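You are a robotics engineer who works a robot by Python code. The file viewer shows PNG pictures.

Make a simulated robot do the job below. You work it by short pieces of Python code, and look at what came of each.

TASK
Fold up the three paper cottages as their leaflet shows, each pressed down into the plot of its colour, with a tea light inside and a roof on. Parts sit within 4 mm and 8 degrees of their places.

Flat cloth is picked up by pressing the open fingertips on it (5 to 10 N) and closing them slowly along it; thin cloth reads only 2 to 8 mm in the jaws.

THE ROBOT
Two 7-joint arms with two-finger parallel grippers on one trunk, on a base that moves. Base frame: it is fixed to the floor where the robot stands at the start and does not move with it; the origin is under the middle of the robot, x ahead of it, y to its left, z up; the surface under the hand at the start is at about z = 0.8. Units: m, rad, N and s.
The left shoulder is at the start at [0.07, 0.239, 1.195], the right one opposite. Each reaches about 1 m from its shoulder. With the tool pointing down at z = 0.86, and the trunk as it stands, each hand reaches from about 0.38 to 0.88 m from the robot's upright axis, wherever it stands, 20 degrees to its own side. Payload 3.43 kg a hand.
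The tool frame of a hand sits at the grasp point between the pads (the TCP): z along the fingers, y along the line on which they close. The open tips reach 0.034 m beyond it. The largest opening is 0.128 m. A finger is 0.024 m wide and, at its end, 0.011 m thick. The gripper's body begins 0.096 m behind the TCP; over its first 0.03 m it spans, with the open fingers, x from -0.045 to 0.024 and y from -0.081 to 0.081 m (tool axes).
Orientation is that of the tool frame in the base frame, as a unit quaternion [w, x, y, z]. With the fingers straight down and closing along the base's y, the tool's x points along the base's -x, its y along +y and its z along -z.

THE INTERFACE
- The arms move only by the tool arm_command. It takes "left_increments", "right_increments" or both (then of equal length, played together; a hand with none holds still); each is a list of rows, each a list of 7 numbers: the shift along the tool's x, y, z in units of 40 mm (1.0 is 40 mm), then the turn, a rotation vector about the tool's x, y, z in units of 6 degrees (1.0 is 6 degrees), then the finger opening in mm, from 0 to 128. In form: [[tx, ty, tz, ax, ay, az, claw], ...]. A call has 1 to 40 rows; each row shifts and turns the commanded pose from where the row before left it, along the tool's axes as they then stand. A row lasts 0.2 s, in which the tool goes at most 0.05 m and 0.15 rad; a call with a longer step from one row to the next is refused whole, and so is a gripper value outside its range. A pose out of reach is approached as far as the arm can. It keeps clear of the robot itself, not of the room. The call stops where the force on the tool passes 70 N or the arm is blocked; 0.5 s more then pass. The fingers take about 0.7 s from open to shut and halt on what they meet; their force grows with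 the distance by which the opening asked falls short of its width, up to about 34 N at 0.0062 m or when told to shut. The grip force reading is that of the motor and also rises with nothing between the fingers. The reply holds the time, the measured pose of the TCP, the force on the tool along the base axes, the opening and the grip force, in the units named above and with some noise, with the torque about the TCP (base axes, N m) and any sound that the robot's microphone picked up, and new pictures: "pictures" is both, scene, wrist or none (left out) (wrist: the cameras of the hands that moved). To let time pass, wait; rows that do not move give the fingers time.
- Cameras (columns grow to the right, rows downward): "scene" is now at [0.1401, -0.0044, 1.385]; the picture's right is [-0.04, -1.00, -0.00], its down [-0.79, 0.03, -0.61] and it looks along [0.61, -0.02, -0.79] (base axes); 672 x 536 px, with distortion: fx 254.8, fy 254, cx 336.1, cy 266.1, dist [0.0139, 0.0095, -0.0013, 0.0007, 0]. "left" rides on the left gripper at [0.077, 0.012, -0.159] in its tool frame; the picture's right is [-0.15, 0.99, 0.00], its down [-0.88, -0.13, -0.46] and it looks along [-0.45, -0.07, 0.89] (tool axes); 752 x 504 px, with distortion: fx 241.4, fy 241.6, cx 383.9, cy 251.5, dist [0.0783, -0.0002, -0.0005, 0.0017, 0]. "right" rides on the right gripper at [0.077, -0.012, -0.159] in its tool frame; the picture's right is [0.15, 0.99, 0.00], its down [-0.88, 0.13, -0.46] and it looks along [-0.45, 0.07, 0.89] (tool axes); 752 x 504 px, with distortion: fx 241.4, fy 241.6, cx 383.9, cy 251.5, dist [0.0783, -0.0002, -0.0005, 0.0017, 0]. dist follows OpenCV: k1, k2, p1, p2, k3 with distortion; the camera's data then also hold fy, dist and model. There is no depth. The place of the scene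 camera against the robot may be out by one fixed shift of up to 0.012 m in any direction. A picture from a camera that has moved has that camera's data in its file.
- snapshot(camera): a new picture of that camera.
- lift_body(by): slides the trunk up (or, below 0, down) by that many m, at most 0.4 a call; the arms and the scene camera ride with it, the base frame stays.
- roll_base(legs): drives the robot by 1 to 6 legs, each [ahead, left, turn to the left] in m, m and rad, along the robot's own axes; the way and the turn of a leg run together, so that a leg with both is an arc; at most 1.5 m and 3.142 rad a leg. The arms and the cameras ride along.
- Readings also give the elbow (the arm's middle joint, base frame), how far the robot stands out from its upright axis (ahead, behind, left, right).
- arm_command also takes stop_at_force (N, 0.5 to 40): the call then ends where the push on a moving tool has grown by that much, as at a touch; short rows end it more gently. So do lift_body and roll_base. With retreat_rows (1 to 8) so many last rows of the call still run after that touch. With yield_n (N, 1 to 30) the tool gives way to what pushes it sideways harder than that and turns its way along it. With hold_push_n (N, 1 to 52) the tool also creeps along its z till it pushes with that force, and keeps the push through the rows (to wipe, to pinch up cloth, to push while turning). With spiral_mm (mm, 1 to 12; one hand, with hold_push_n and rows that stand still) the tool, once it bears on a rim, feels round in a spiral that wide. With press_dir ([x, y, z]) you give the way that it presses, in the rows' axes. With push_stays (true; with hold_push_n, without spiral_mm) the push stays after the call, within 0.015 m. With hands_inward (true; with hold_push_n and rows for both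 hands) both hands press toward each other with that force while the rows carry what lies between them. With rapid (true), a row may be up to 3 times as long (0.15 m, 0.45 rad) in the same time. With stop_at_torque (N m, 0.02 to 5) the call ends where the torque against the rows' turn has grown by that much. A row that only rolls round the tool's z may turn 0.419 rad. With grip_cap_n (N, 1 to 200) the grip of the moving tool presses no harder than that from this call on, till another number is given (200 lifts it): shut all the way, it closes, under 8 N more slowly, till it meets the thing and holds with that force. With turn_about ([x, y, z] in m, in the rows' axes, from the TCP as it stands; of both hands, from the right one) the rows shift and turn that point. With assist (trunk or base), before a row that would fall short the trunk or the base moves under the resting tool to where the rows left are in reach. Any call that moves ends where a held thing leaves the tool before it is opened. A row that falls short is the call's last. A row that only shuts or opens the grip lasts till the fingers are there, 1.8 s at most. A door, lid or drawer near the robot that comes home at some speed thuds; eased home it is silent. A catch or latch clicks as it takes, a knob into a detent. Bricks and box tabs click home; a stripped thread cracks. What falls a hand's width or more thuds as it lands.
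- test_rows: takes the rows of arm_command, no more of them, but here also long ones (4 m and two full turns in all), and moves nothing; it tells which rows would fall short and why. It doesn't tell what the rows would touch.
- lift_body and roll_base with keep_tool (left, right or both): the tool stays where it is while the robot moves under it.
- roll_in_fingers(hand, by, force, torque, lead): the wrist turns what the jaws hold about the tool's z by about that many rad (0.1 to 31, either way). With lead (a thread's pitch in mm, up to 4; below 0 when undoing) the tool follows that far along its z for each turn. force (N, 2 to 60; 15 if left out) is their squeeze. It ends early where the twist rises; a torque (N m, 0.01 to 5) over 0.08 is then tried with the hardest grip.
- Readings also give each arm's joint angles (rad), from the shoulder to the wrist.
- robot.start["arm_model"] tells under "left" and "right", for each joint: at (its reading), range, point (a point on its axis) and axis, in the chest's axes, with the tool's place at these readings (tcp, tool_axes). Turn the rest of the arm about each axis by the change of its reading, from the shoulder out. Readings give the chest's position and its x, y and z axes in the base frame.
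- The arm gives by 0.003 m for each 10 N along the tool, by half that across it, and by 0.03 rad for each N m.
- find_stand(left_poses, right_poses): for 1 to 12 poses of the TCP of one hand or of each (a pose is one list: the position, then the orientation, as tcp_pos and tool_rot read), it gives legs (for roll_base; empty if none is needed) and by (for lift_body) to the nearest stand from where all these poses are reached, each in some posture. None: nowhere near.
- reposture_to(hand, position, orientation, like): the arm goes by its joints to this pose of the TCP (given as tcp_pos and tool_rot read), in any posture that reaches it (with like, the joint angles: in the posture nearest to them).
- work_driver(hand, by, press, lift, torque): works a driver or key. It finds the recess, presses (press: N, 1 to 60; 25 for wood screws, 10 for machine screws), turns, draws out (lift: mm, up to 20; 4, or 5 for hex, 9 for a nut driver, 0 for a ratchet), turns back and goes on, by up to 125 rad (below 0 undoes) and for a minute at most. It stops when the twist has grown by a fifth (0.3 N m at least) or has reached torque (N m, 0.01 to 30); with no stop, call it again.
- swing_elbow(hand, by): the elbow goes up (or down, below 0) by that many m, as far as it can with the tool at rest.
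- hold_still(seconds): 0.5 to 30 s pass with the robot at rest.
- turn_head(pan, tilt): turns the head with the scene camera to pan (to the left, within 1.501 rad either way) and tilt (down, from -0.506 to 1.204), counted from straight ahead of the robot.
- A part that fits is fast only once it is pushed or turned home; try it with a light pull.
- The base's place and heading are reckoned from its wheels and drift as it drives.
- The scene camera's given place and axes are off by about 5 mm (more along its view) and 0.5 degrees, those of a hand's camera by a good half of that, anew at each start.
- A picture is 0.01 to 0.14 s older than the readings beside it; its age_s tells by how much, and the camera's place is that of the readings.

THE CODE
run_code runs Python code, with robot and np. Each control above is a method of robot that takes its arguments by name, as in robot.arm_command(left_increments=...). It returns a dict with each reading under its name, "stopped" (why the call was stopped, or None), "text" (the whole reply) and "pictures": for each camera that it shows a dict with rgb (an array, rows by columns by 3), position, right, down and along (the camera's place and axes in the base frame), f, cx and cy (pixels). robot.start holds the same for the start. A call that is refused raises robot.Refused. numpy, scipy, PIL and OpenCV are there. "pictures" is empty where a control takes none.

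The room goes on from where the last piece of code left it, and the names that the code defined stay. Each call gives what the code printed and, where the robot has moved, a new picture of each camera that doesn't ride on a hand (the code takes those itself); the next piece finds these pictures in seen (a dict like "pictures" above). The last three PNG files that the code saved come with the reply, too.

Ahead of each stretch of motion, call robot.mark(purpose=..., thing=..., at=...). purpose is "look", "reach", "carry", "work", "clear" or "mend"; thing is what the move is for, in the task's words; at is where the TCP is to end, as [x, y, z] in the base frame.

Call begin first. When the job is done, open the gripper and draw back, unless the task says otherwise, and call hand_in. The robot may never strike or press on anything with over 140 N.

Request:
begin()

```text
The code runs in /workdir/runs/start0.
t: 0.0
left_tcp_pos: [0.7206, 0.1934, 1.1303]
left_tool_rot: [0.0, -0.001, 1.0, 0.001]
left_ft_force: [0.1, -0.2, -0.3]
left_torque: [0.02, 0.0, -0.01]
left_width: 0.1277
left_finger_force: 0.0
left_joint angles: [1.819, 0.456, -1.534, 1.201, -1.415, 1.782, -2.375]
left_elbow: [0.4578, 0.4013, 1.2919]
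right_tcp_pos: [0.4743, -0.3734, 1.0688]
right_tool_rot: [0.0, -0.001, 1.0, 0.0]
right_ft_force: [-0.5, 0.7, -0.2]
right_torque: [-0.03, 0.0, 0.03]
right_width: 0.1279
right_finger_force: 0.0
right_joint angles: [1.311, 1.108, -0.888, 2.131, -1.428, 2.009, -2.126]
right_elbow: [0.2822, -0.6109, 1.16]
trunk travel left (down, up): [-0.675, 0.265]
robot x, y, heading: [0.0051, 0.0018, 0.002]
stands out: [0.776, 0.299, 0.473, 0.696]
chest position: [0.0046, -0.0012, 1.1948]
chest axes: [[1.0, 0.0, -0.0042], [0.0, 1.0, 0.0009], [0.0042, -0.0009, 1.0]]
head pan, tilt: [-0.038, 0.915]
at 0 s; pictures: scene
```

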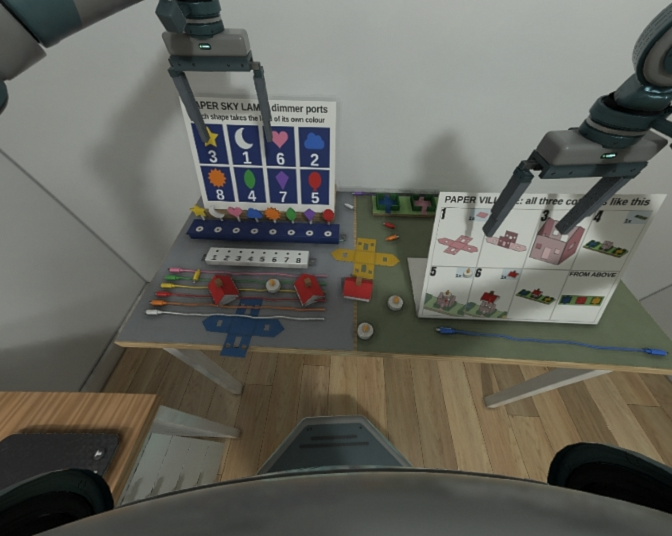

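```python
from PIL import Image
import cv2, os
print(robot.start.keys())
print(robot.start['arm_model'])
def save(p,name,scale=1,crop=None):
    a=p['rgb']
    if crop: a=a[crop[1]:crop[3],crop[0]:crop[2]]
    im=Image.fromarray(np.asarray(a).astype(np.uint8))
    if scale!=1: im=im.resize((int(im.width*scale),int(im.height*scale)),Image.BICUBIC)
    im.save(name)
P={}
for c in ['scene','left','right']:
    r=robot.snapshot(camera=c)
    P[c]=r['pictures'][c]
    print({k:v for k,v in P[c].items() if k!='rgb'})
save(P['scene'],'s.png',3,(330,170,672,380))
save(P['left'],'l.png',2)
save(P['right'],'r.png',2)
```

```text
dict_keys(['stopped', 'text', 't', 'left_tcp_pos', 'left_tool_rot', 'left_ft_force', 'left_torque', 'left_width', 'left_finger_force', 'left_joint angles', 'left_elbow', 'right_tcp_pos', 'right_tool_rot', 'right_ft_force', 'right_torque', 'right_width', 'right_finger_force', 'right_joint angles', 'right_elbow', 'trunk travel left (down, up)', 'robot x, y, heading', 'stands out', 'chest position', 'chest axes', 'head pan, tilt', 'pictures', 'arm_model'])
{'left': {'at': [1.81776, 0.45605, -1.53432, 1.20079, -1.41616, 1.78268, -2.37504], 'range': [[-1.15192, 2.96706], [-0.40143, 2.56563], [-2.56563, 2.56563], [0.03491, 2.51327], [-2.86234, 2.86234], [-2.00713, 2.00713], [-3.00197, 3.00197]], 'point': [[0.065, 0.1644, 0.0005], [0.065, 0.2405, 0.0004], [0.1767, 0.2971, 0.0291], [0.4511, 0.4, 0.1006], [0.5484, 0.351, 0.129], [0.7094, 0.196, 0.1785], [0.7099, 0.196, 0.1235]], 'axis': [[0.0, -1.0, 0.0009], [-0.2486, 0.0009, 0.9686], [-0.8696, -0.4405, -0.2228], [0.264, -0.0337, -0.9639], [-0.7034, 0.6771, -0.2163], [0.6928, 0.7211, 0.0048], [-0.0077, 0.0008, 1.0]], 'slides': [False, False, False, False, False, False, False], 'tcp': [0.7112, 0.1959, -0.0575], 'tool_axes':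 [[-1.0, -0.0012, -0.0077], [-0.0012, 1.0, -0.0008], [0.0077, -0.0008, -1.0]]}, 'right': {'at': [1.31004, 1.10741, -0.88837, 2.13157, -1.4282, 2.00922, -2.12633], 'range': [[-1.15192, 2.96706], [-0.40143, 2.56563], [-2.56563, 2.56563], [0.03491, 2.51327], [-2.86234, 2.86234], [-2.00713, 2.00713], [-3.00197, 3.00197]], 'point': [[0.065, -0.1622, 0.0008], [0.065, -0.2384, 0.0009], [0.1205, -0.3533, -0.0136], [0.2773, -0.6103, -0.0332], [0.3548, -0.5461, 0.0172], [0.4633, -0.3699, 0.115], [0.4637, -0.3699, 0.06]], 'axis': [[0.0, -1.0, 0.0009], [-0.2537, -0.0009, -0.9673], [0.4323, -0.8947, -0.1126], [-0.3489, -0.2811, 0.894], [0.4742, 0.7698, 0.4272], [-0.8497, 0.5272, -0.0068], [0.0074, -0.0011, -1.0]], 'slides': [False, False, False, False, False, False, False], 'tcp': [0.4651, -0.3701, -0.121], 'tool_axes': [[-1.0, -0.0002, -0.0074], [-0.0002, 1.0, -0.0011], [0.0074, -0.0011, -1.0]]}}
{'position': array([ 0.1401, -0.0044,  1.385 ]), 'right': array([-3.820e-02, -9.993e-01, -7.000e-04]), 'down': array([-0.7939,  0.0308, -0.6073]), 'along': array([ 0.6069, -0.0226, -0.7945]), 'f': 254.8, 'cx': 336.1, 'cy': 266.1, 'fy': 254.0, 'dist': array([ 0.0139,  0.0095, -0.0013,  0.0007,  0.    ]), 'model': 'radial', 'age_s': 0.047}
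{'position': array([0.6446, 0.2042, 1.2903]), 'right': array([1.440e-01, 9.896e-01, 3.000e-04]), 'down': array([ 0.8813, -0.1283,  0.4547]), 'along': array([ 0.45  , -0.0651, -0.8906]), 'f': 241.4, 'cx': 383.9, 'cy': 251.5, 'fy': 241.6, 'dist': array([ 0.0783, -0.0002, -0.0005,  0.0017,  0.    ]), 'model': 'radial', 'age_s': 0.029}
{'position': array([ 0.3969, -0.3831,  1.2259]), 'right': array([-0.1461,  0.9893,  0.003 ]), 'down': array([0.8811, 0.1288, 0.4551]), 'along': array([ 0.4498,  0.069 , -0.8905]), 'f': 241.4, 'cx': 383.9, 'cy': 251.5, 'fy': 241.6, 'dist': array([ 0.0783, -0.0002, -0.0005,  0.0017,  0.    ]), 'model': 'radial', 'age_s': 0.036}
at 0 s; pictures: s.png, l.png, r.png
```

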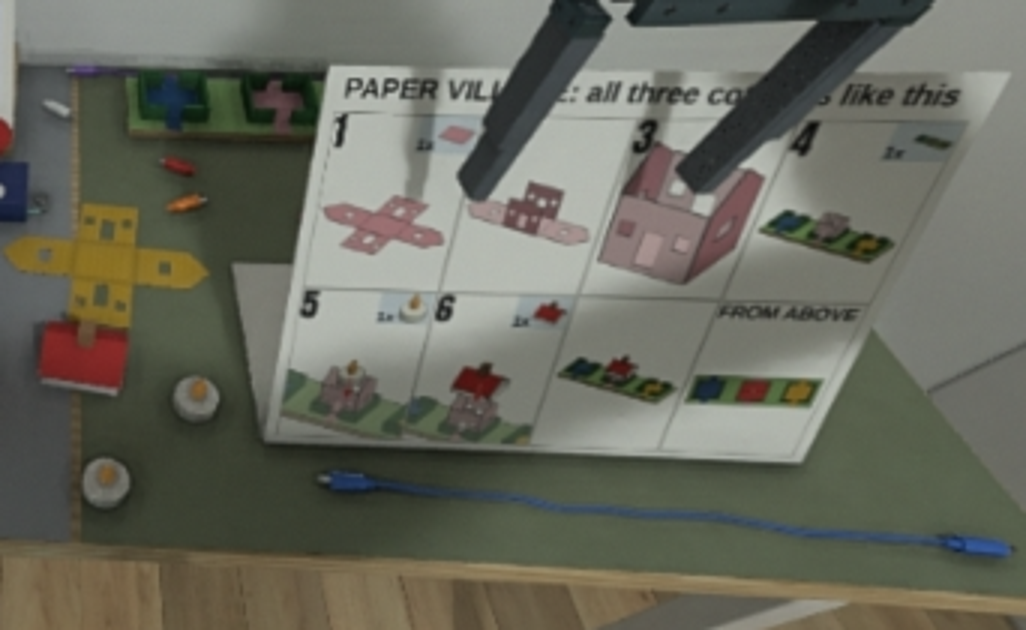

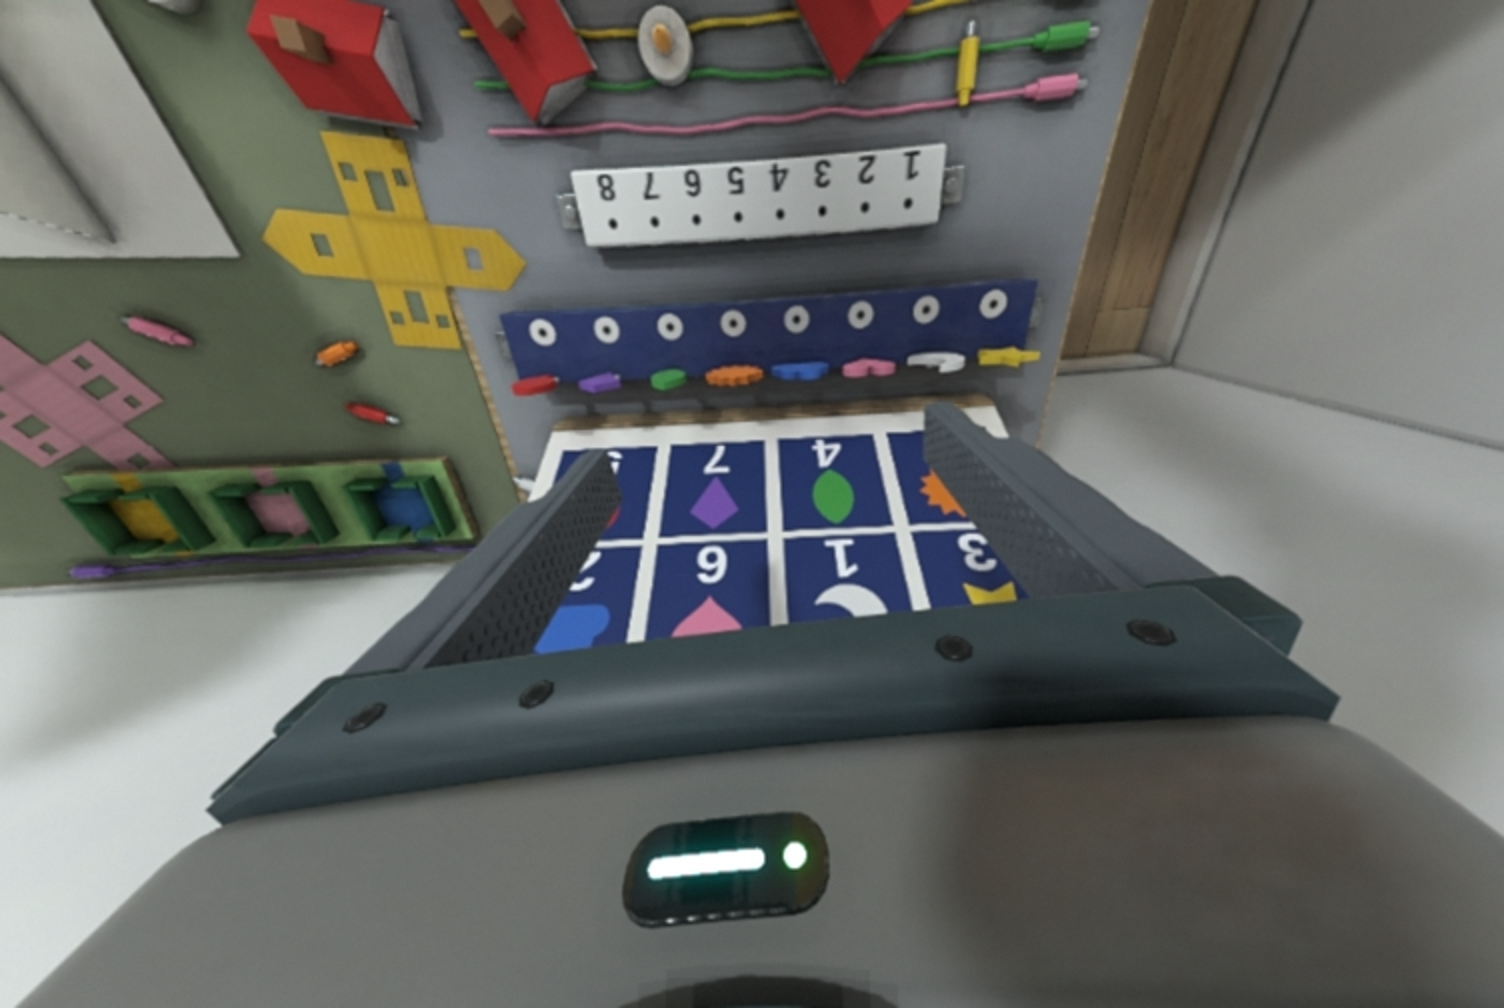

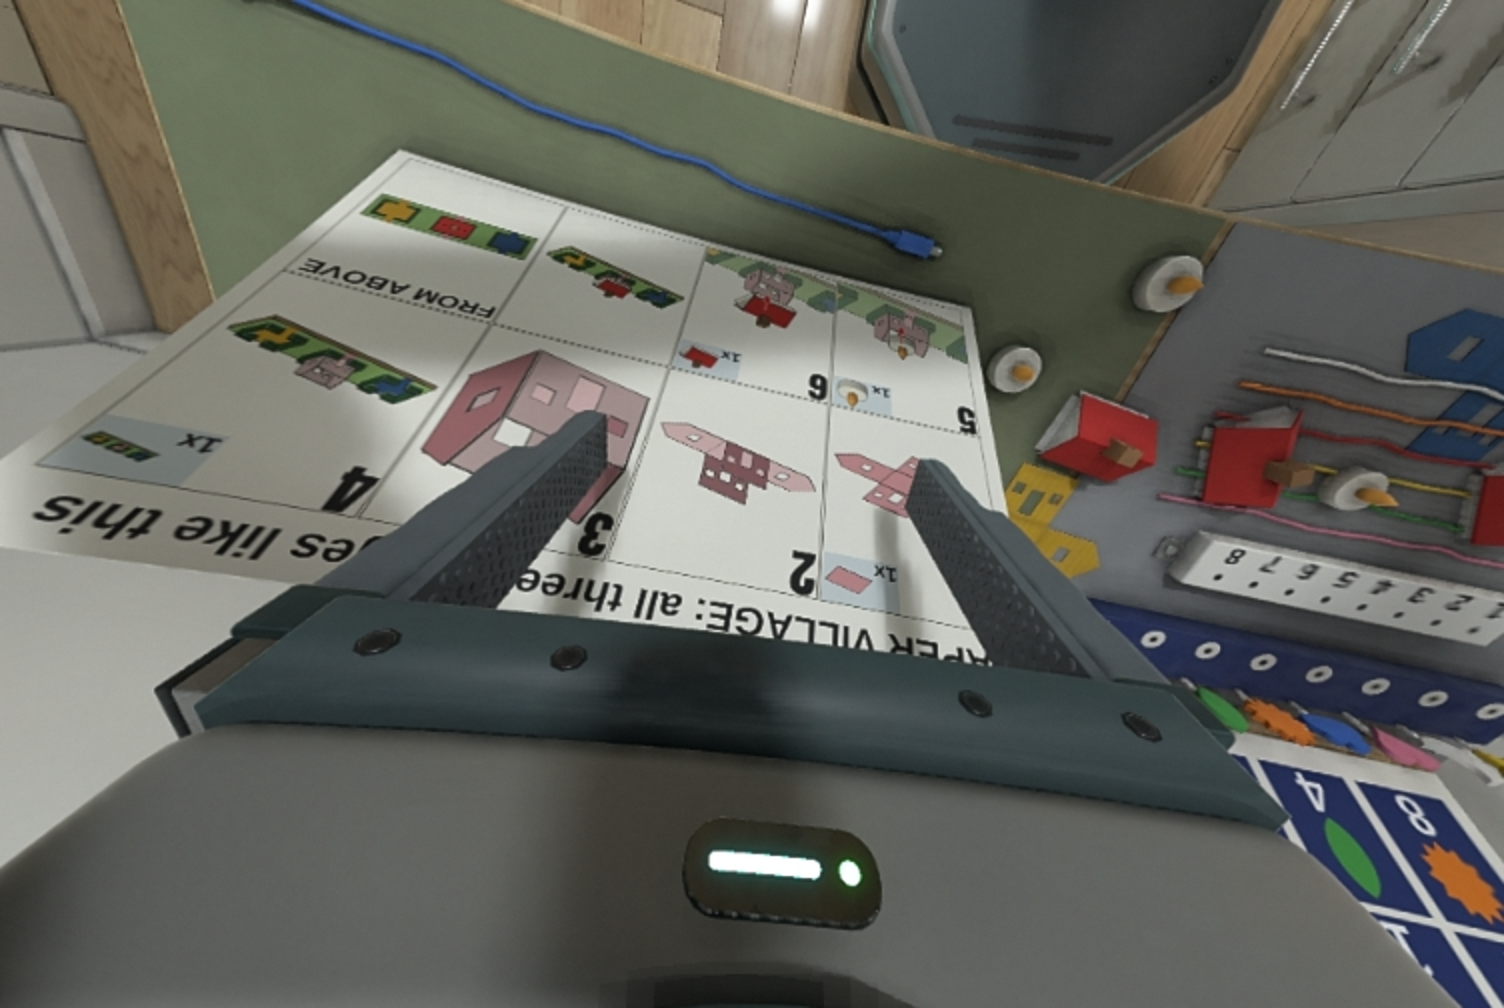

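```python
from scipy.spatial.transform import Rotation as Rot
def avg(c,n=6):
    ps=[robot.snapshot(camera=c)['pictures'][c] for _ in range(n)]
    p=dict(ps[-1]); p['rgb']=np.mean([q['rgb'].astype(float) for q in ps],0).round().astype(np.uint8)
    for k in ['position','right','down','along']: p[k]=np.mean([q[k] for q in ps],0)
    return p
def KD(p):
    K=np.array([[p['f'],0,p['cx']],[0,p.get('fy',p['f']),p['cy']],[0,0,1.]])
    return K,np.array(p['dist'],float)
def Rc(p):
    R=np.array([p['right'],p['down'],p['along']],float)
    u,s,vt=np.linalg.svd(R); return u@vt
def proj(p,X):
    X=np.asarray(X,float); sh=X.shape[:-1]
    Y=(X.reshape(-1,3)-p['position'])@Rc(p).T
    x=Y[:,0]/Y[:,2]; y=Y[:,1]/Y[:,2]
    k1,k2,p1,p2,k3=p['dist']; r2=x*x+y*y
    d=1+k1*r2+k2*r2**2+k3*r2**3
    xd=x*d+2*p1*x*y+p2*(r2+2*x*x); yd=y*d+p1*(r2+2*y*y)+2*p2*x*y
    uv=np.stack([p['f']*xd+p['cx'],p['fy']*yd+p['cy']],-1)
    uv[Y[:,2]<=0]=-1e4
    return uv.reshape(sh+(2,))
def ray(p,uv):
    K,D=KD(p)
    n=cv2.undistortPointsIter(np.array(uv,float).reshape(-1,1,2),K,D,None,None,(cv2.TERM_CRITERIA_COUNT|cv2.TERM_CRITERIA_EPS,100,1e-9)).reshape(-1,2)
    d=np.c_[n,np.ones(len(n))]@Rc(p)
    return d/np.linalg.norm(d,axis=1,keepdims=True)
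def onz(p,uv,z):
    d=ray(p,uv); t=(z-p['position'][2])/d[:,2]
    return p['position']+d*t[:,None]
def tri(obs):
    A=np.zeros((3,3));b=np.zeros(3);L=[]
    for p,uv in obs:
        d=ray(p,uv)[0];M=np.eye(3)-np.outer(d,d);A+=M;b+=M@p['position'];L.append((M,p['position']))
    X=np.linalg.solve(A,b)
    return X,[round(float(np.linalg.norm(M@(X-o))),4) for M,o in L]
def ortho(p,z,xr,yr,res=0.0005,grid=0.05,name=None):
    # picture: up = +x, left=+y
    xs=np.arange(xr[1],xr[0],-res); ys=np.arange(yr[1],yr[0],-res)
    X=np.stack(np.broadcast_arrays(xs[:,None],ys[None,:],z),-1)
    uv=proj(p,X).astype(np.float32)
    im=cv2.remap(np.ascontiguousarray(p['rgb']).astype(np.uint8),uv[...,0],uv[...,1],cv2.INTER_CUBIC)
    if grid:
        for gx in np.arange(np.ceil(xr[0]/grid)*grid,xr[1],grid):
            r=int(round((xr[1]-gx)/res)); 
            cv2.putText(im,'%.3f'%gx,(2,r-2),0,0.4,(255,255,0),1)
            for gy in np.arange(np.ceil(yr[0]/grid)*grid,yr[1],grid):
                c=int(round((yr[1]-gy)/res)); cv2.drawMarker(im,(c,r),(0,255,255),cv2.MARKER_CROSS,7,1)
        for gy in np.arange(np.ceil(yr[0]/grid)*grid,yr[1],grid):
            c=int(round((yr[1]-gy)/res)); cv2.putText(im,'%.3f'%gy,(c-18,12),0,0.4,(255,255,0),1)
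    if name: Image.fromarray(im).save(name)
    return im
S0=avg('scene');L0=avg('left');R0=avg('right')
# table height by triangulation
print(tri([(S0,[376.3,257.7+0.0]),(L0,[160.5,122.5])]))
print(tri([(S0,[399.5,260.3]),(L0,[131,119])]))
print(tri([(S0,[331.8,254.3]),(L0,[263.5,132])]))
print(tri([(S0,[407.5,257.8]),(L0,[119.5,128.5])]))
# leaflet
save(R0,'r.png',4,(0,60,500,330))
im=Image.open('r.png').rotate(180); im.save('r.png')
save(L0,'l.png',5,(0,130,290,310))
im=Image.open('l.png').rotate(180); im.save('l.png')
save(S0,'s.png',4,(130,180,430,370))
```

```text
(array([ 0.59587544, -0.14046368,  0.82956846]), [0.0072, 0.0072])
(array([ 0.58886281, -0.20200757,  0.81474018]), [0.0008, 0.0008])
(array([ 0.62744279, -0.00855683,  0.80421456]), [0.0015, 0.0015])
(array([ 0.59925926, -0.22820932,  0.81305491]), [0.0001, 0.0001])
at 0 s; pictures: r.png, l.png, s.png
```

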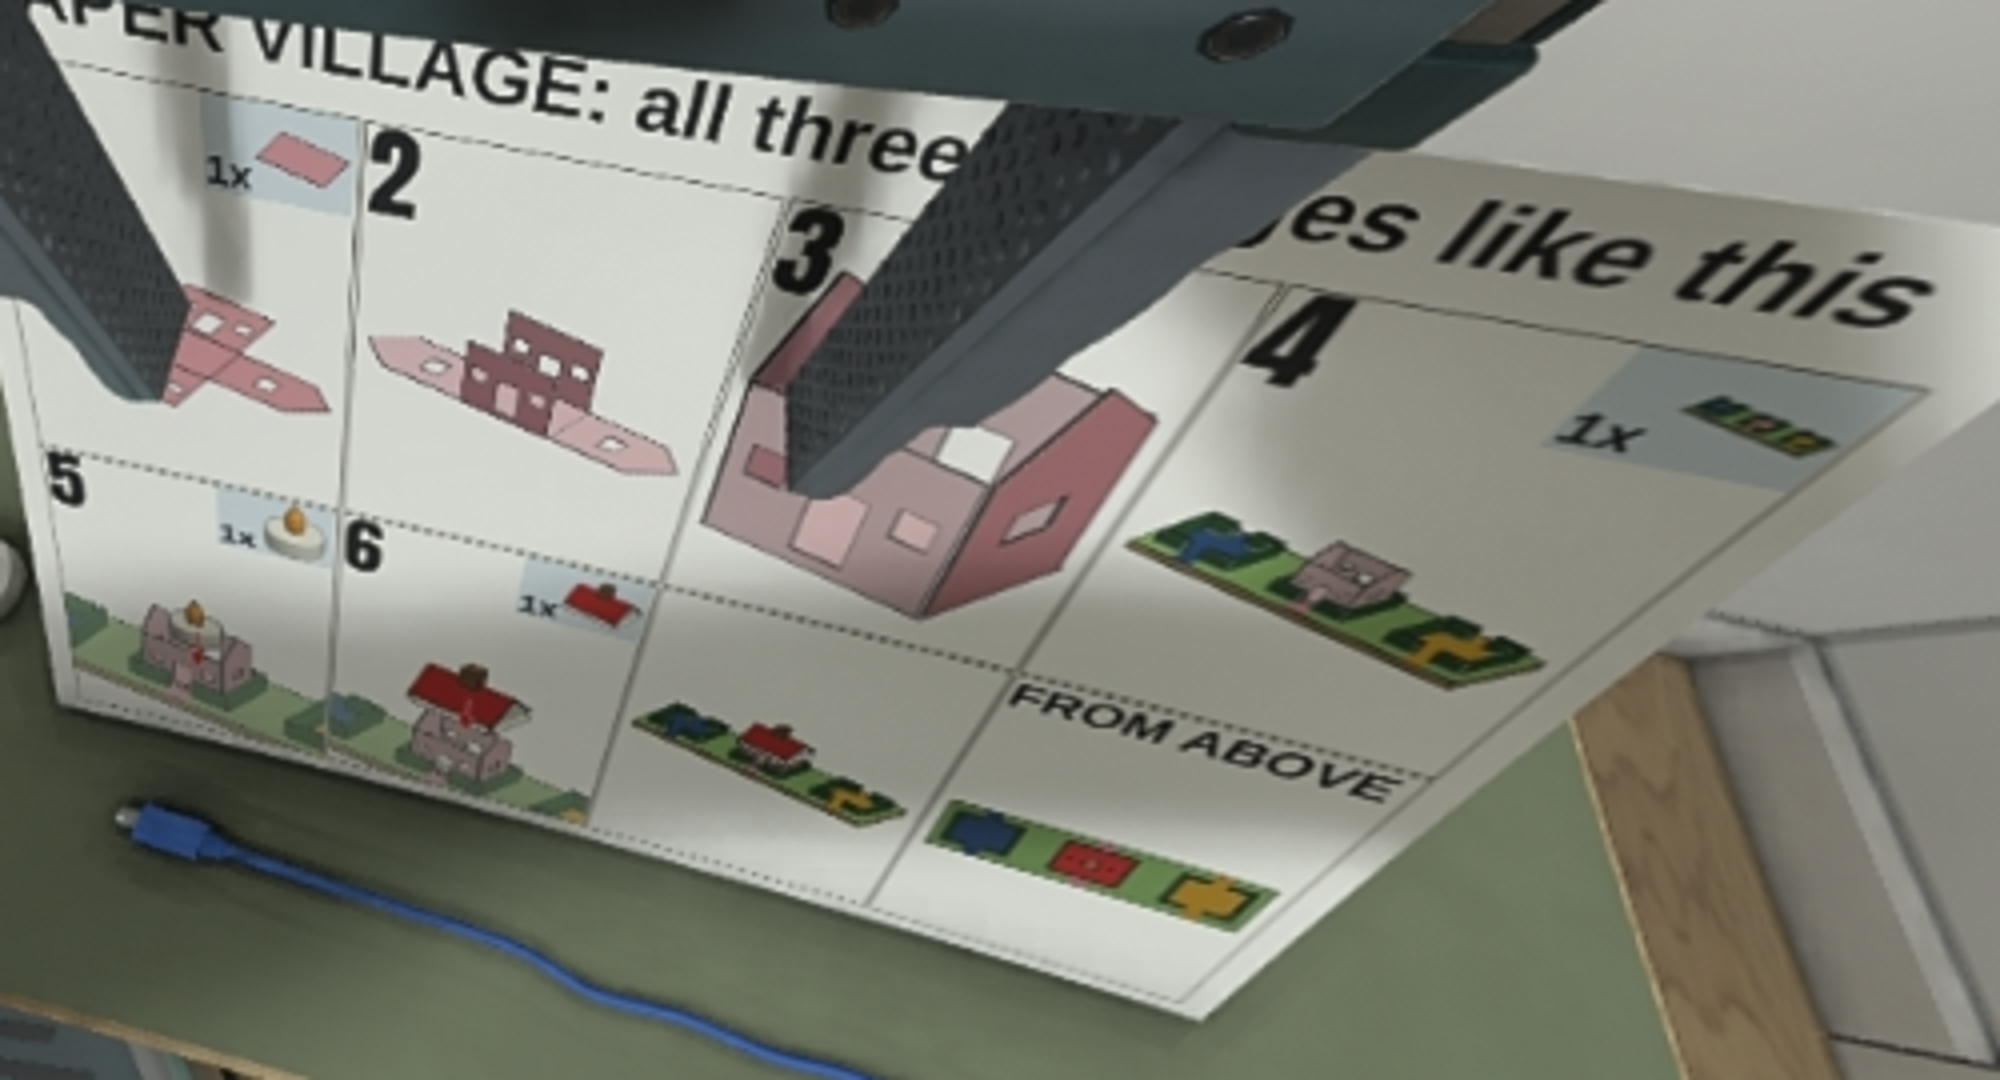

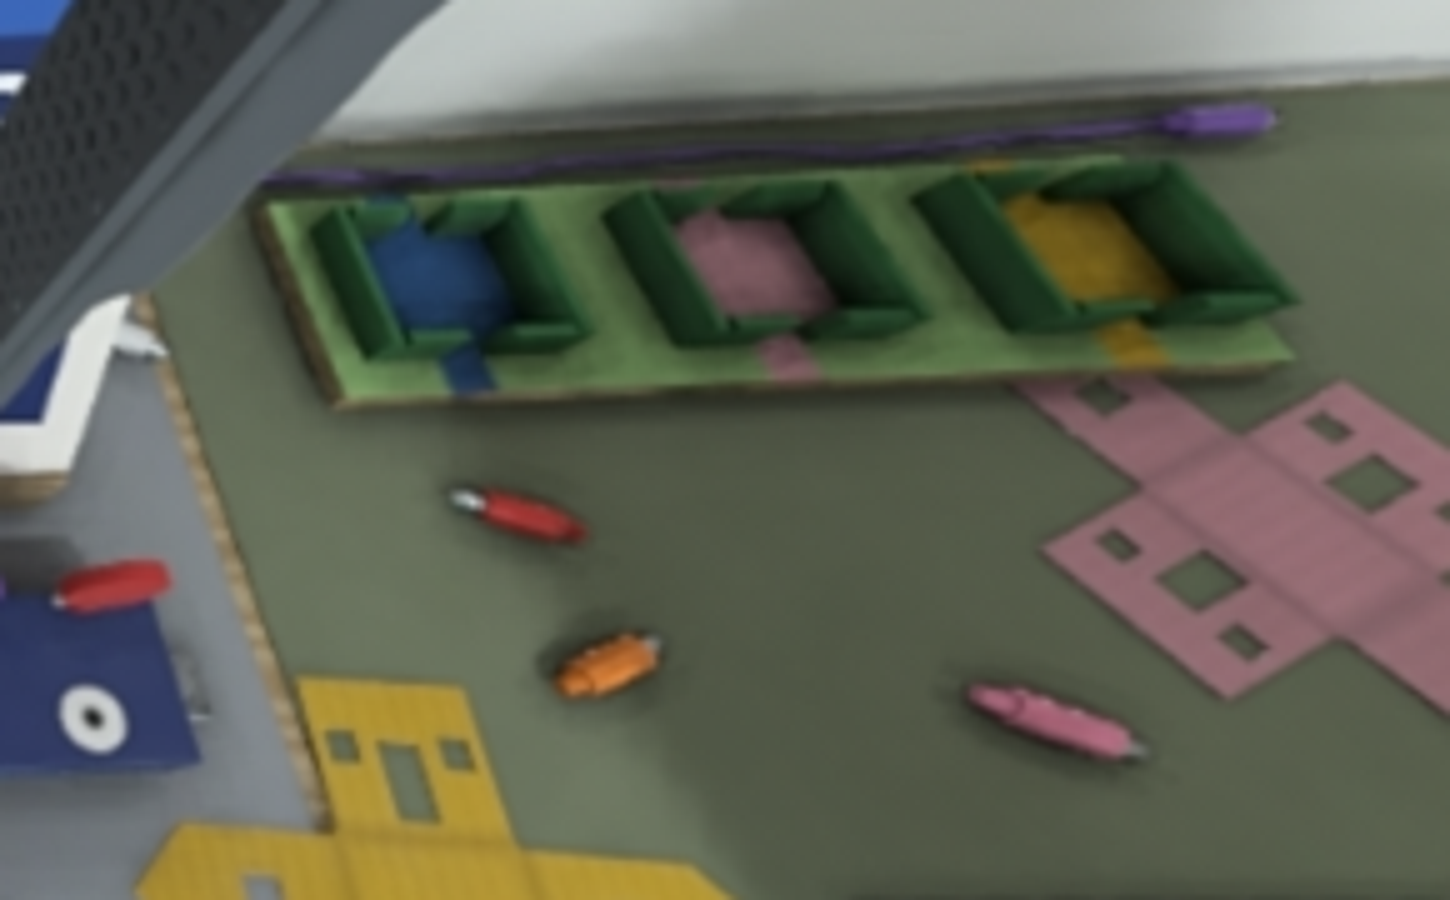

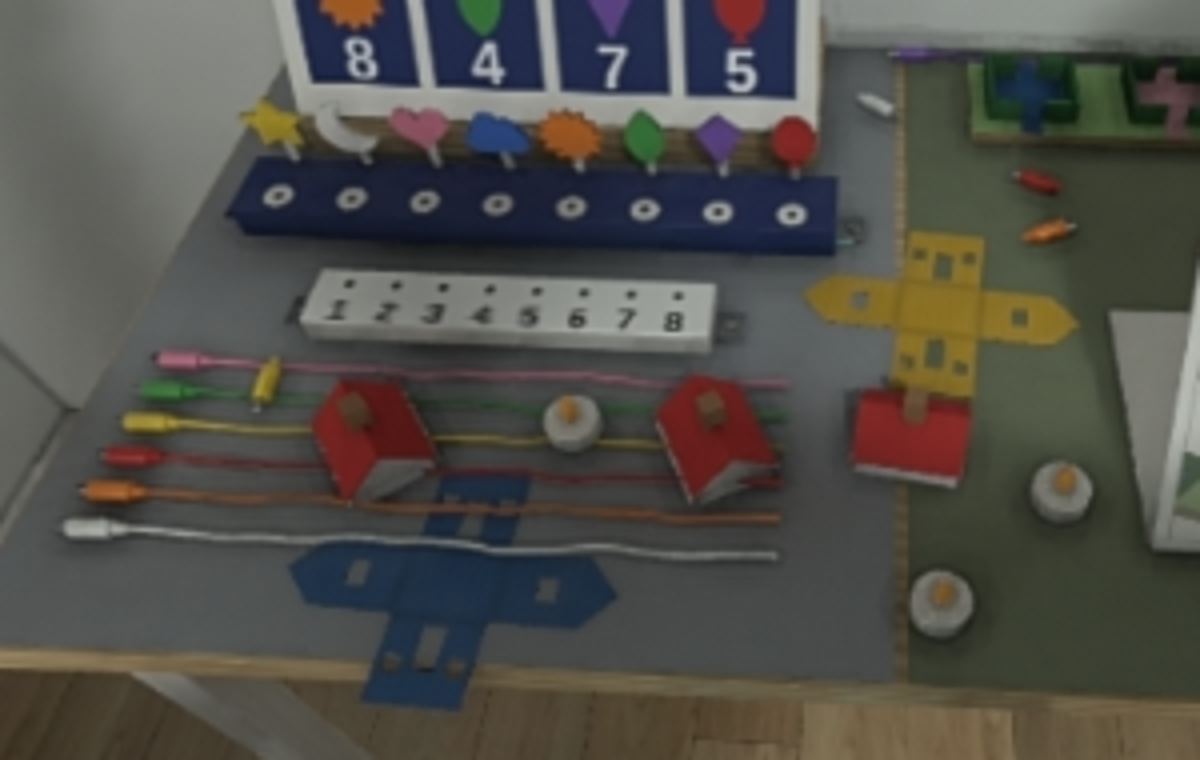

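```python
ortho(S0,0.80,(0.28,0.92),(-0.75,0.55),0.0008,0.1,'a.png')
ortho(L0,0.80,(0.40,0.92),(-0.65,0.25),0.0006,0.05,'b.png')
ortho(R0,0.80,(0.28,0.72),(-0.45,0.45),0.0006,0.05,'c.png');
```

```text
at 0 s; pictures: a.png, b.png, c.png
```

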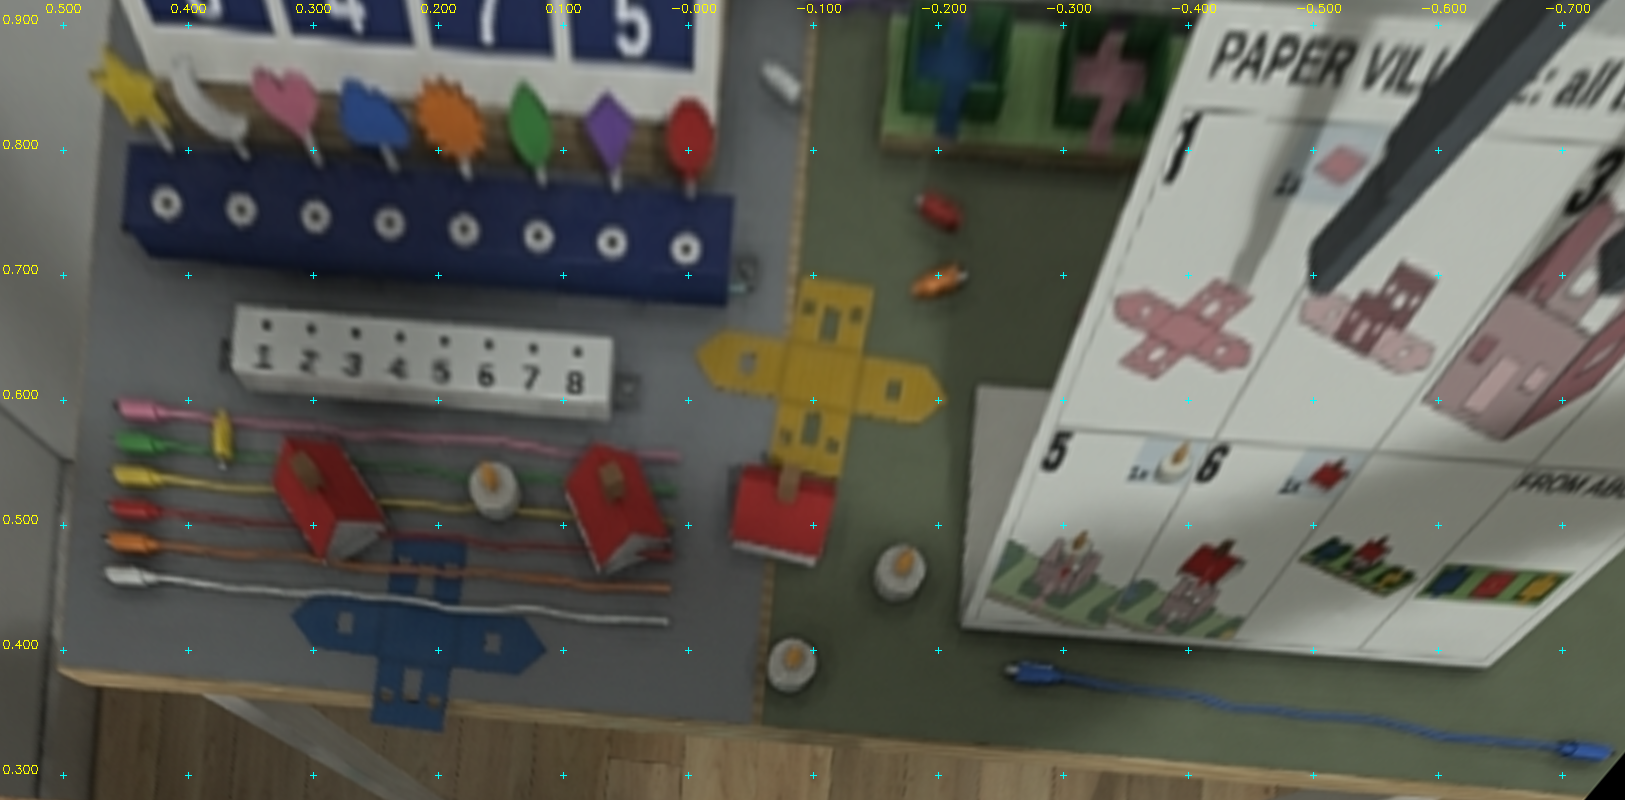

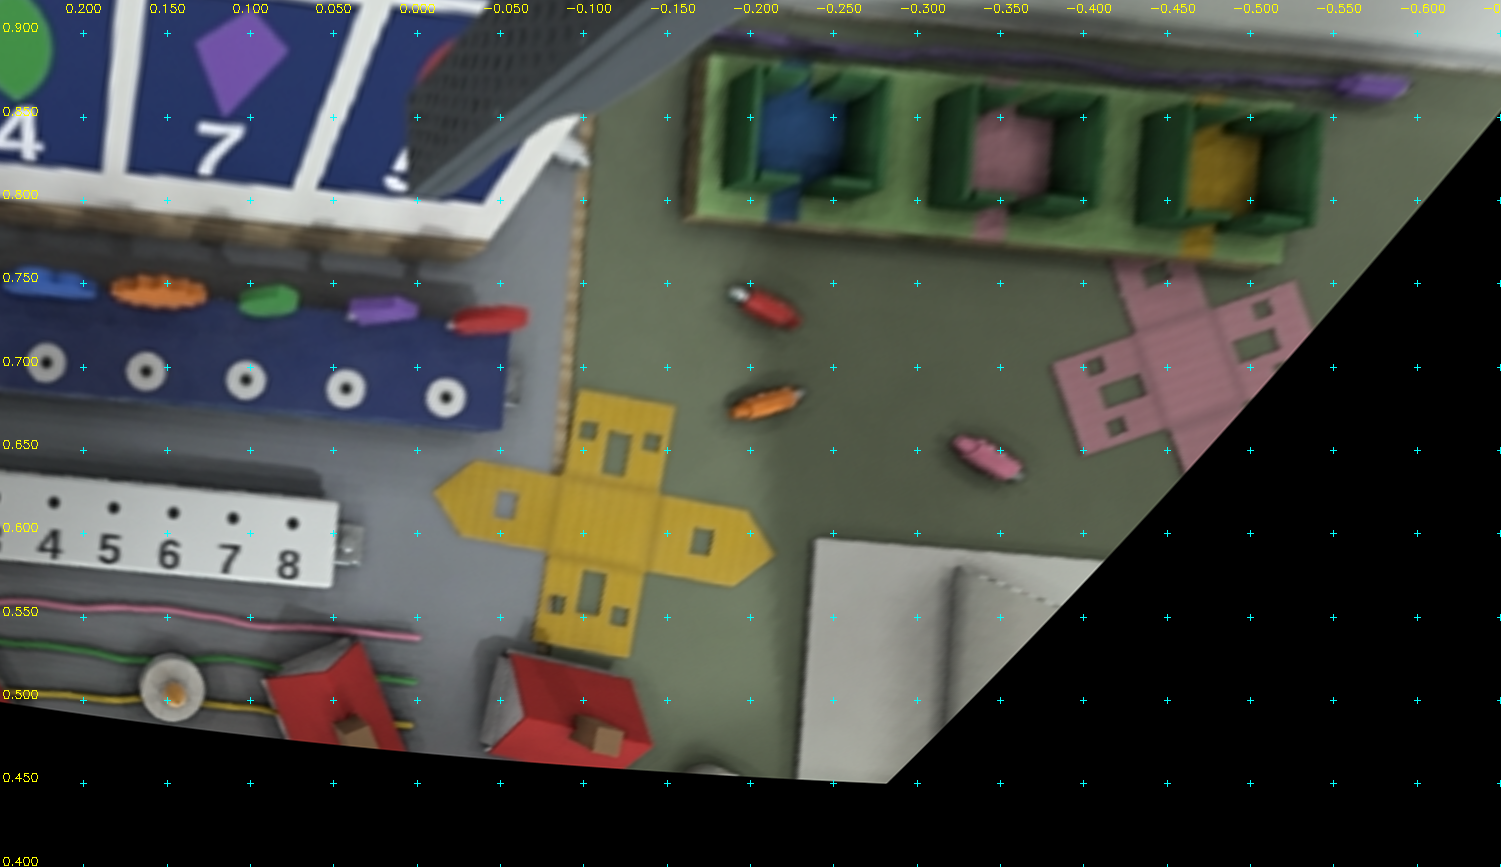

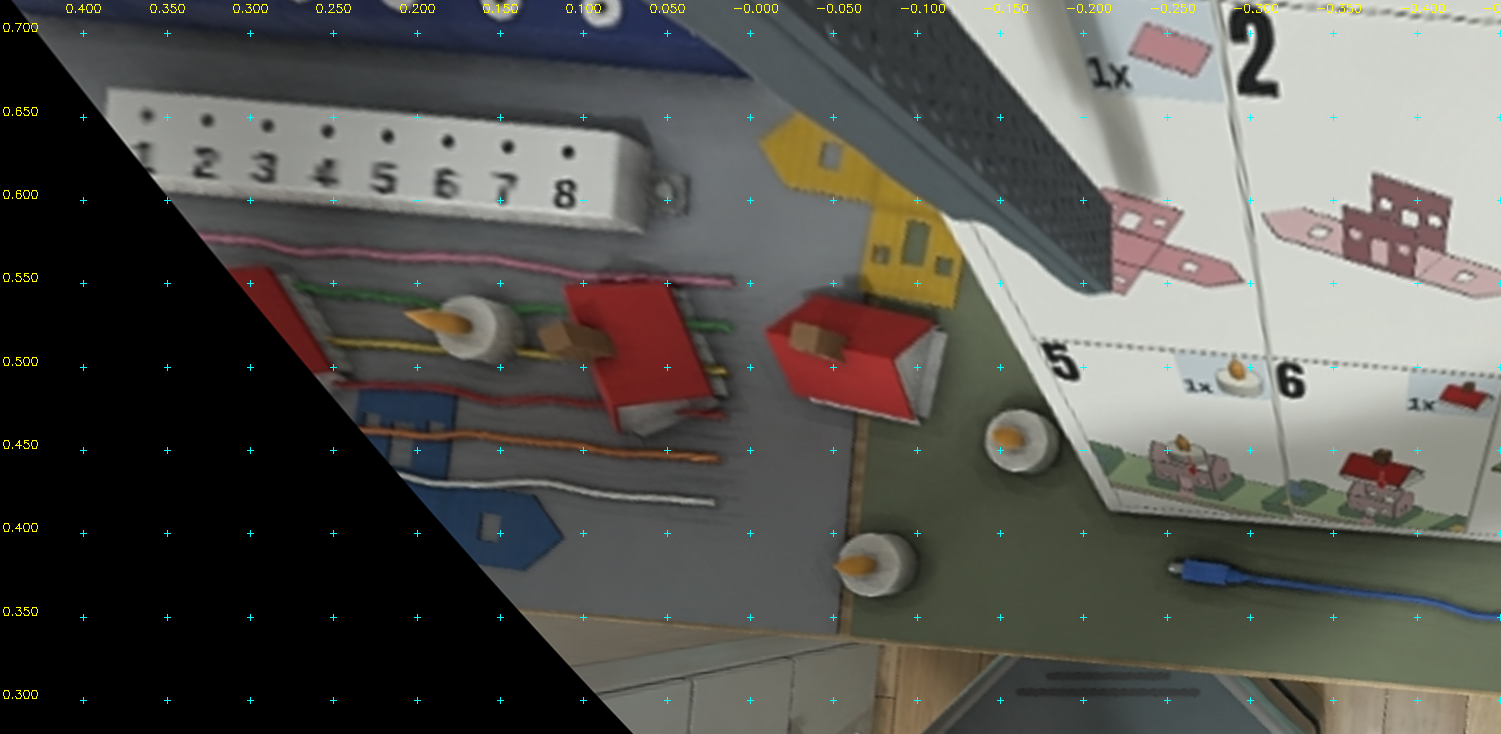

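```python
np.set_printoptions(precision=4,suppress=True,linewidth=160)
# features seen from scene & right cam
print('leaflet BL',tri([(S0,[418,317]),(R0,[486.5,153.5])]))
print('leaflet BR',tri([(S0,[598,324]),(R0,[200,74.5])]))
print('cell TR',tri([(S0,[652,210.3]),(R0,[18,232.5])]))
print('blue plug',tri([(S0,[437,330]),(R0,[470,125.5])]))
print('yellow tip L', tri([(R0,[549.5,282.5]),(L0,[263.5,132])]))
print('yellow tip L', tri([(R0,[549.5,282.5]),(S0,[331.5,254])]))
save(S0,'a.png',3,(160,60,460,300))
save(R0,'b.png',6,(480,100,752,310))
save(L0,'c.png',6,(100,0,400,200))
for n in 'bc': Image.open(n+'.png').rotate(180).save(n+'.png')
```

```text
leaflet BL (array([ 0.4135, -0.2163,  0.8091]), [0.0005, 0.0005])
leaflet BR (array([ 0.3811, -0.6317,  0.8108]), [0.0006, 0.0006])
cell TR (array([ 0.5146, -0.6337,  1.0406]), [0.0018, 0.0018])
blue plug (array([ 0.3796, -0.2539,  0.8073]), [0.0001, 0.0001])
yellow tip L (array([ 0.629 , -0.0082,  0.8041]), [0.0024, 0.0024])
yellow tip L (array([ 0.6309, -0.0089,  0.8036]), [0.0006, 0.0006])
at 0 s; pictures: a.png, b.png, c.png
```

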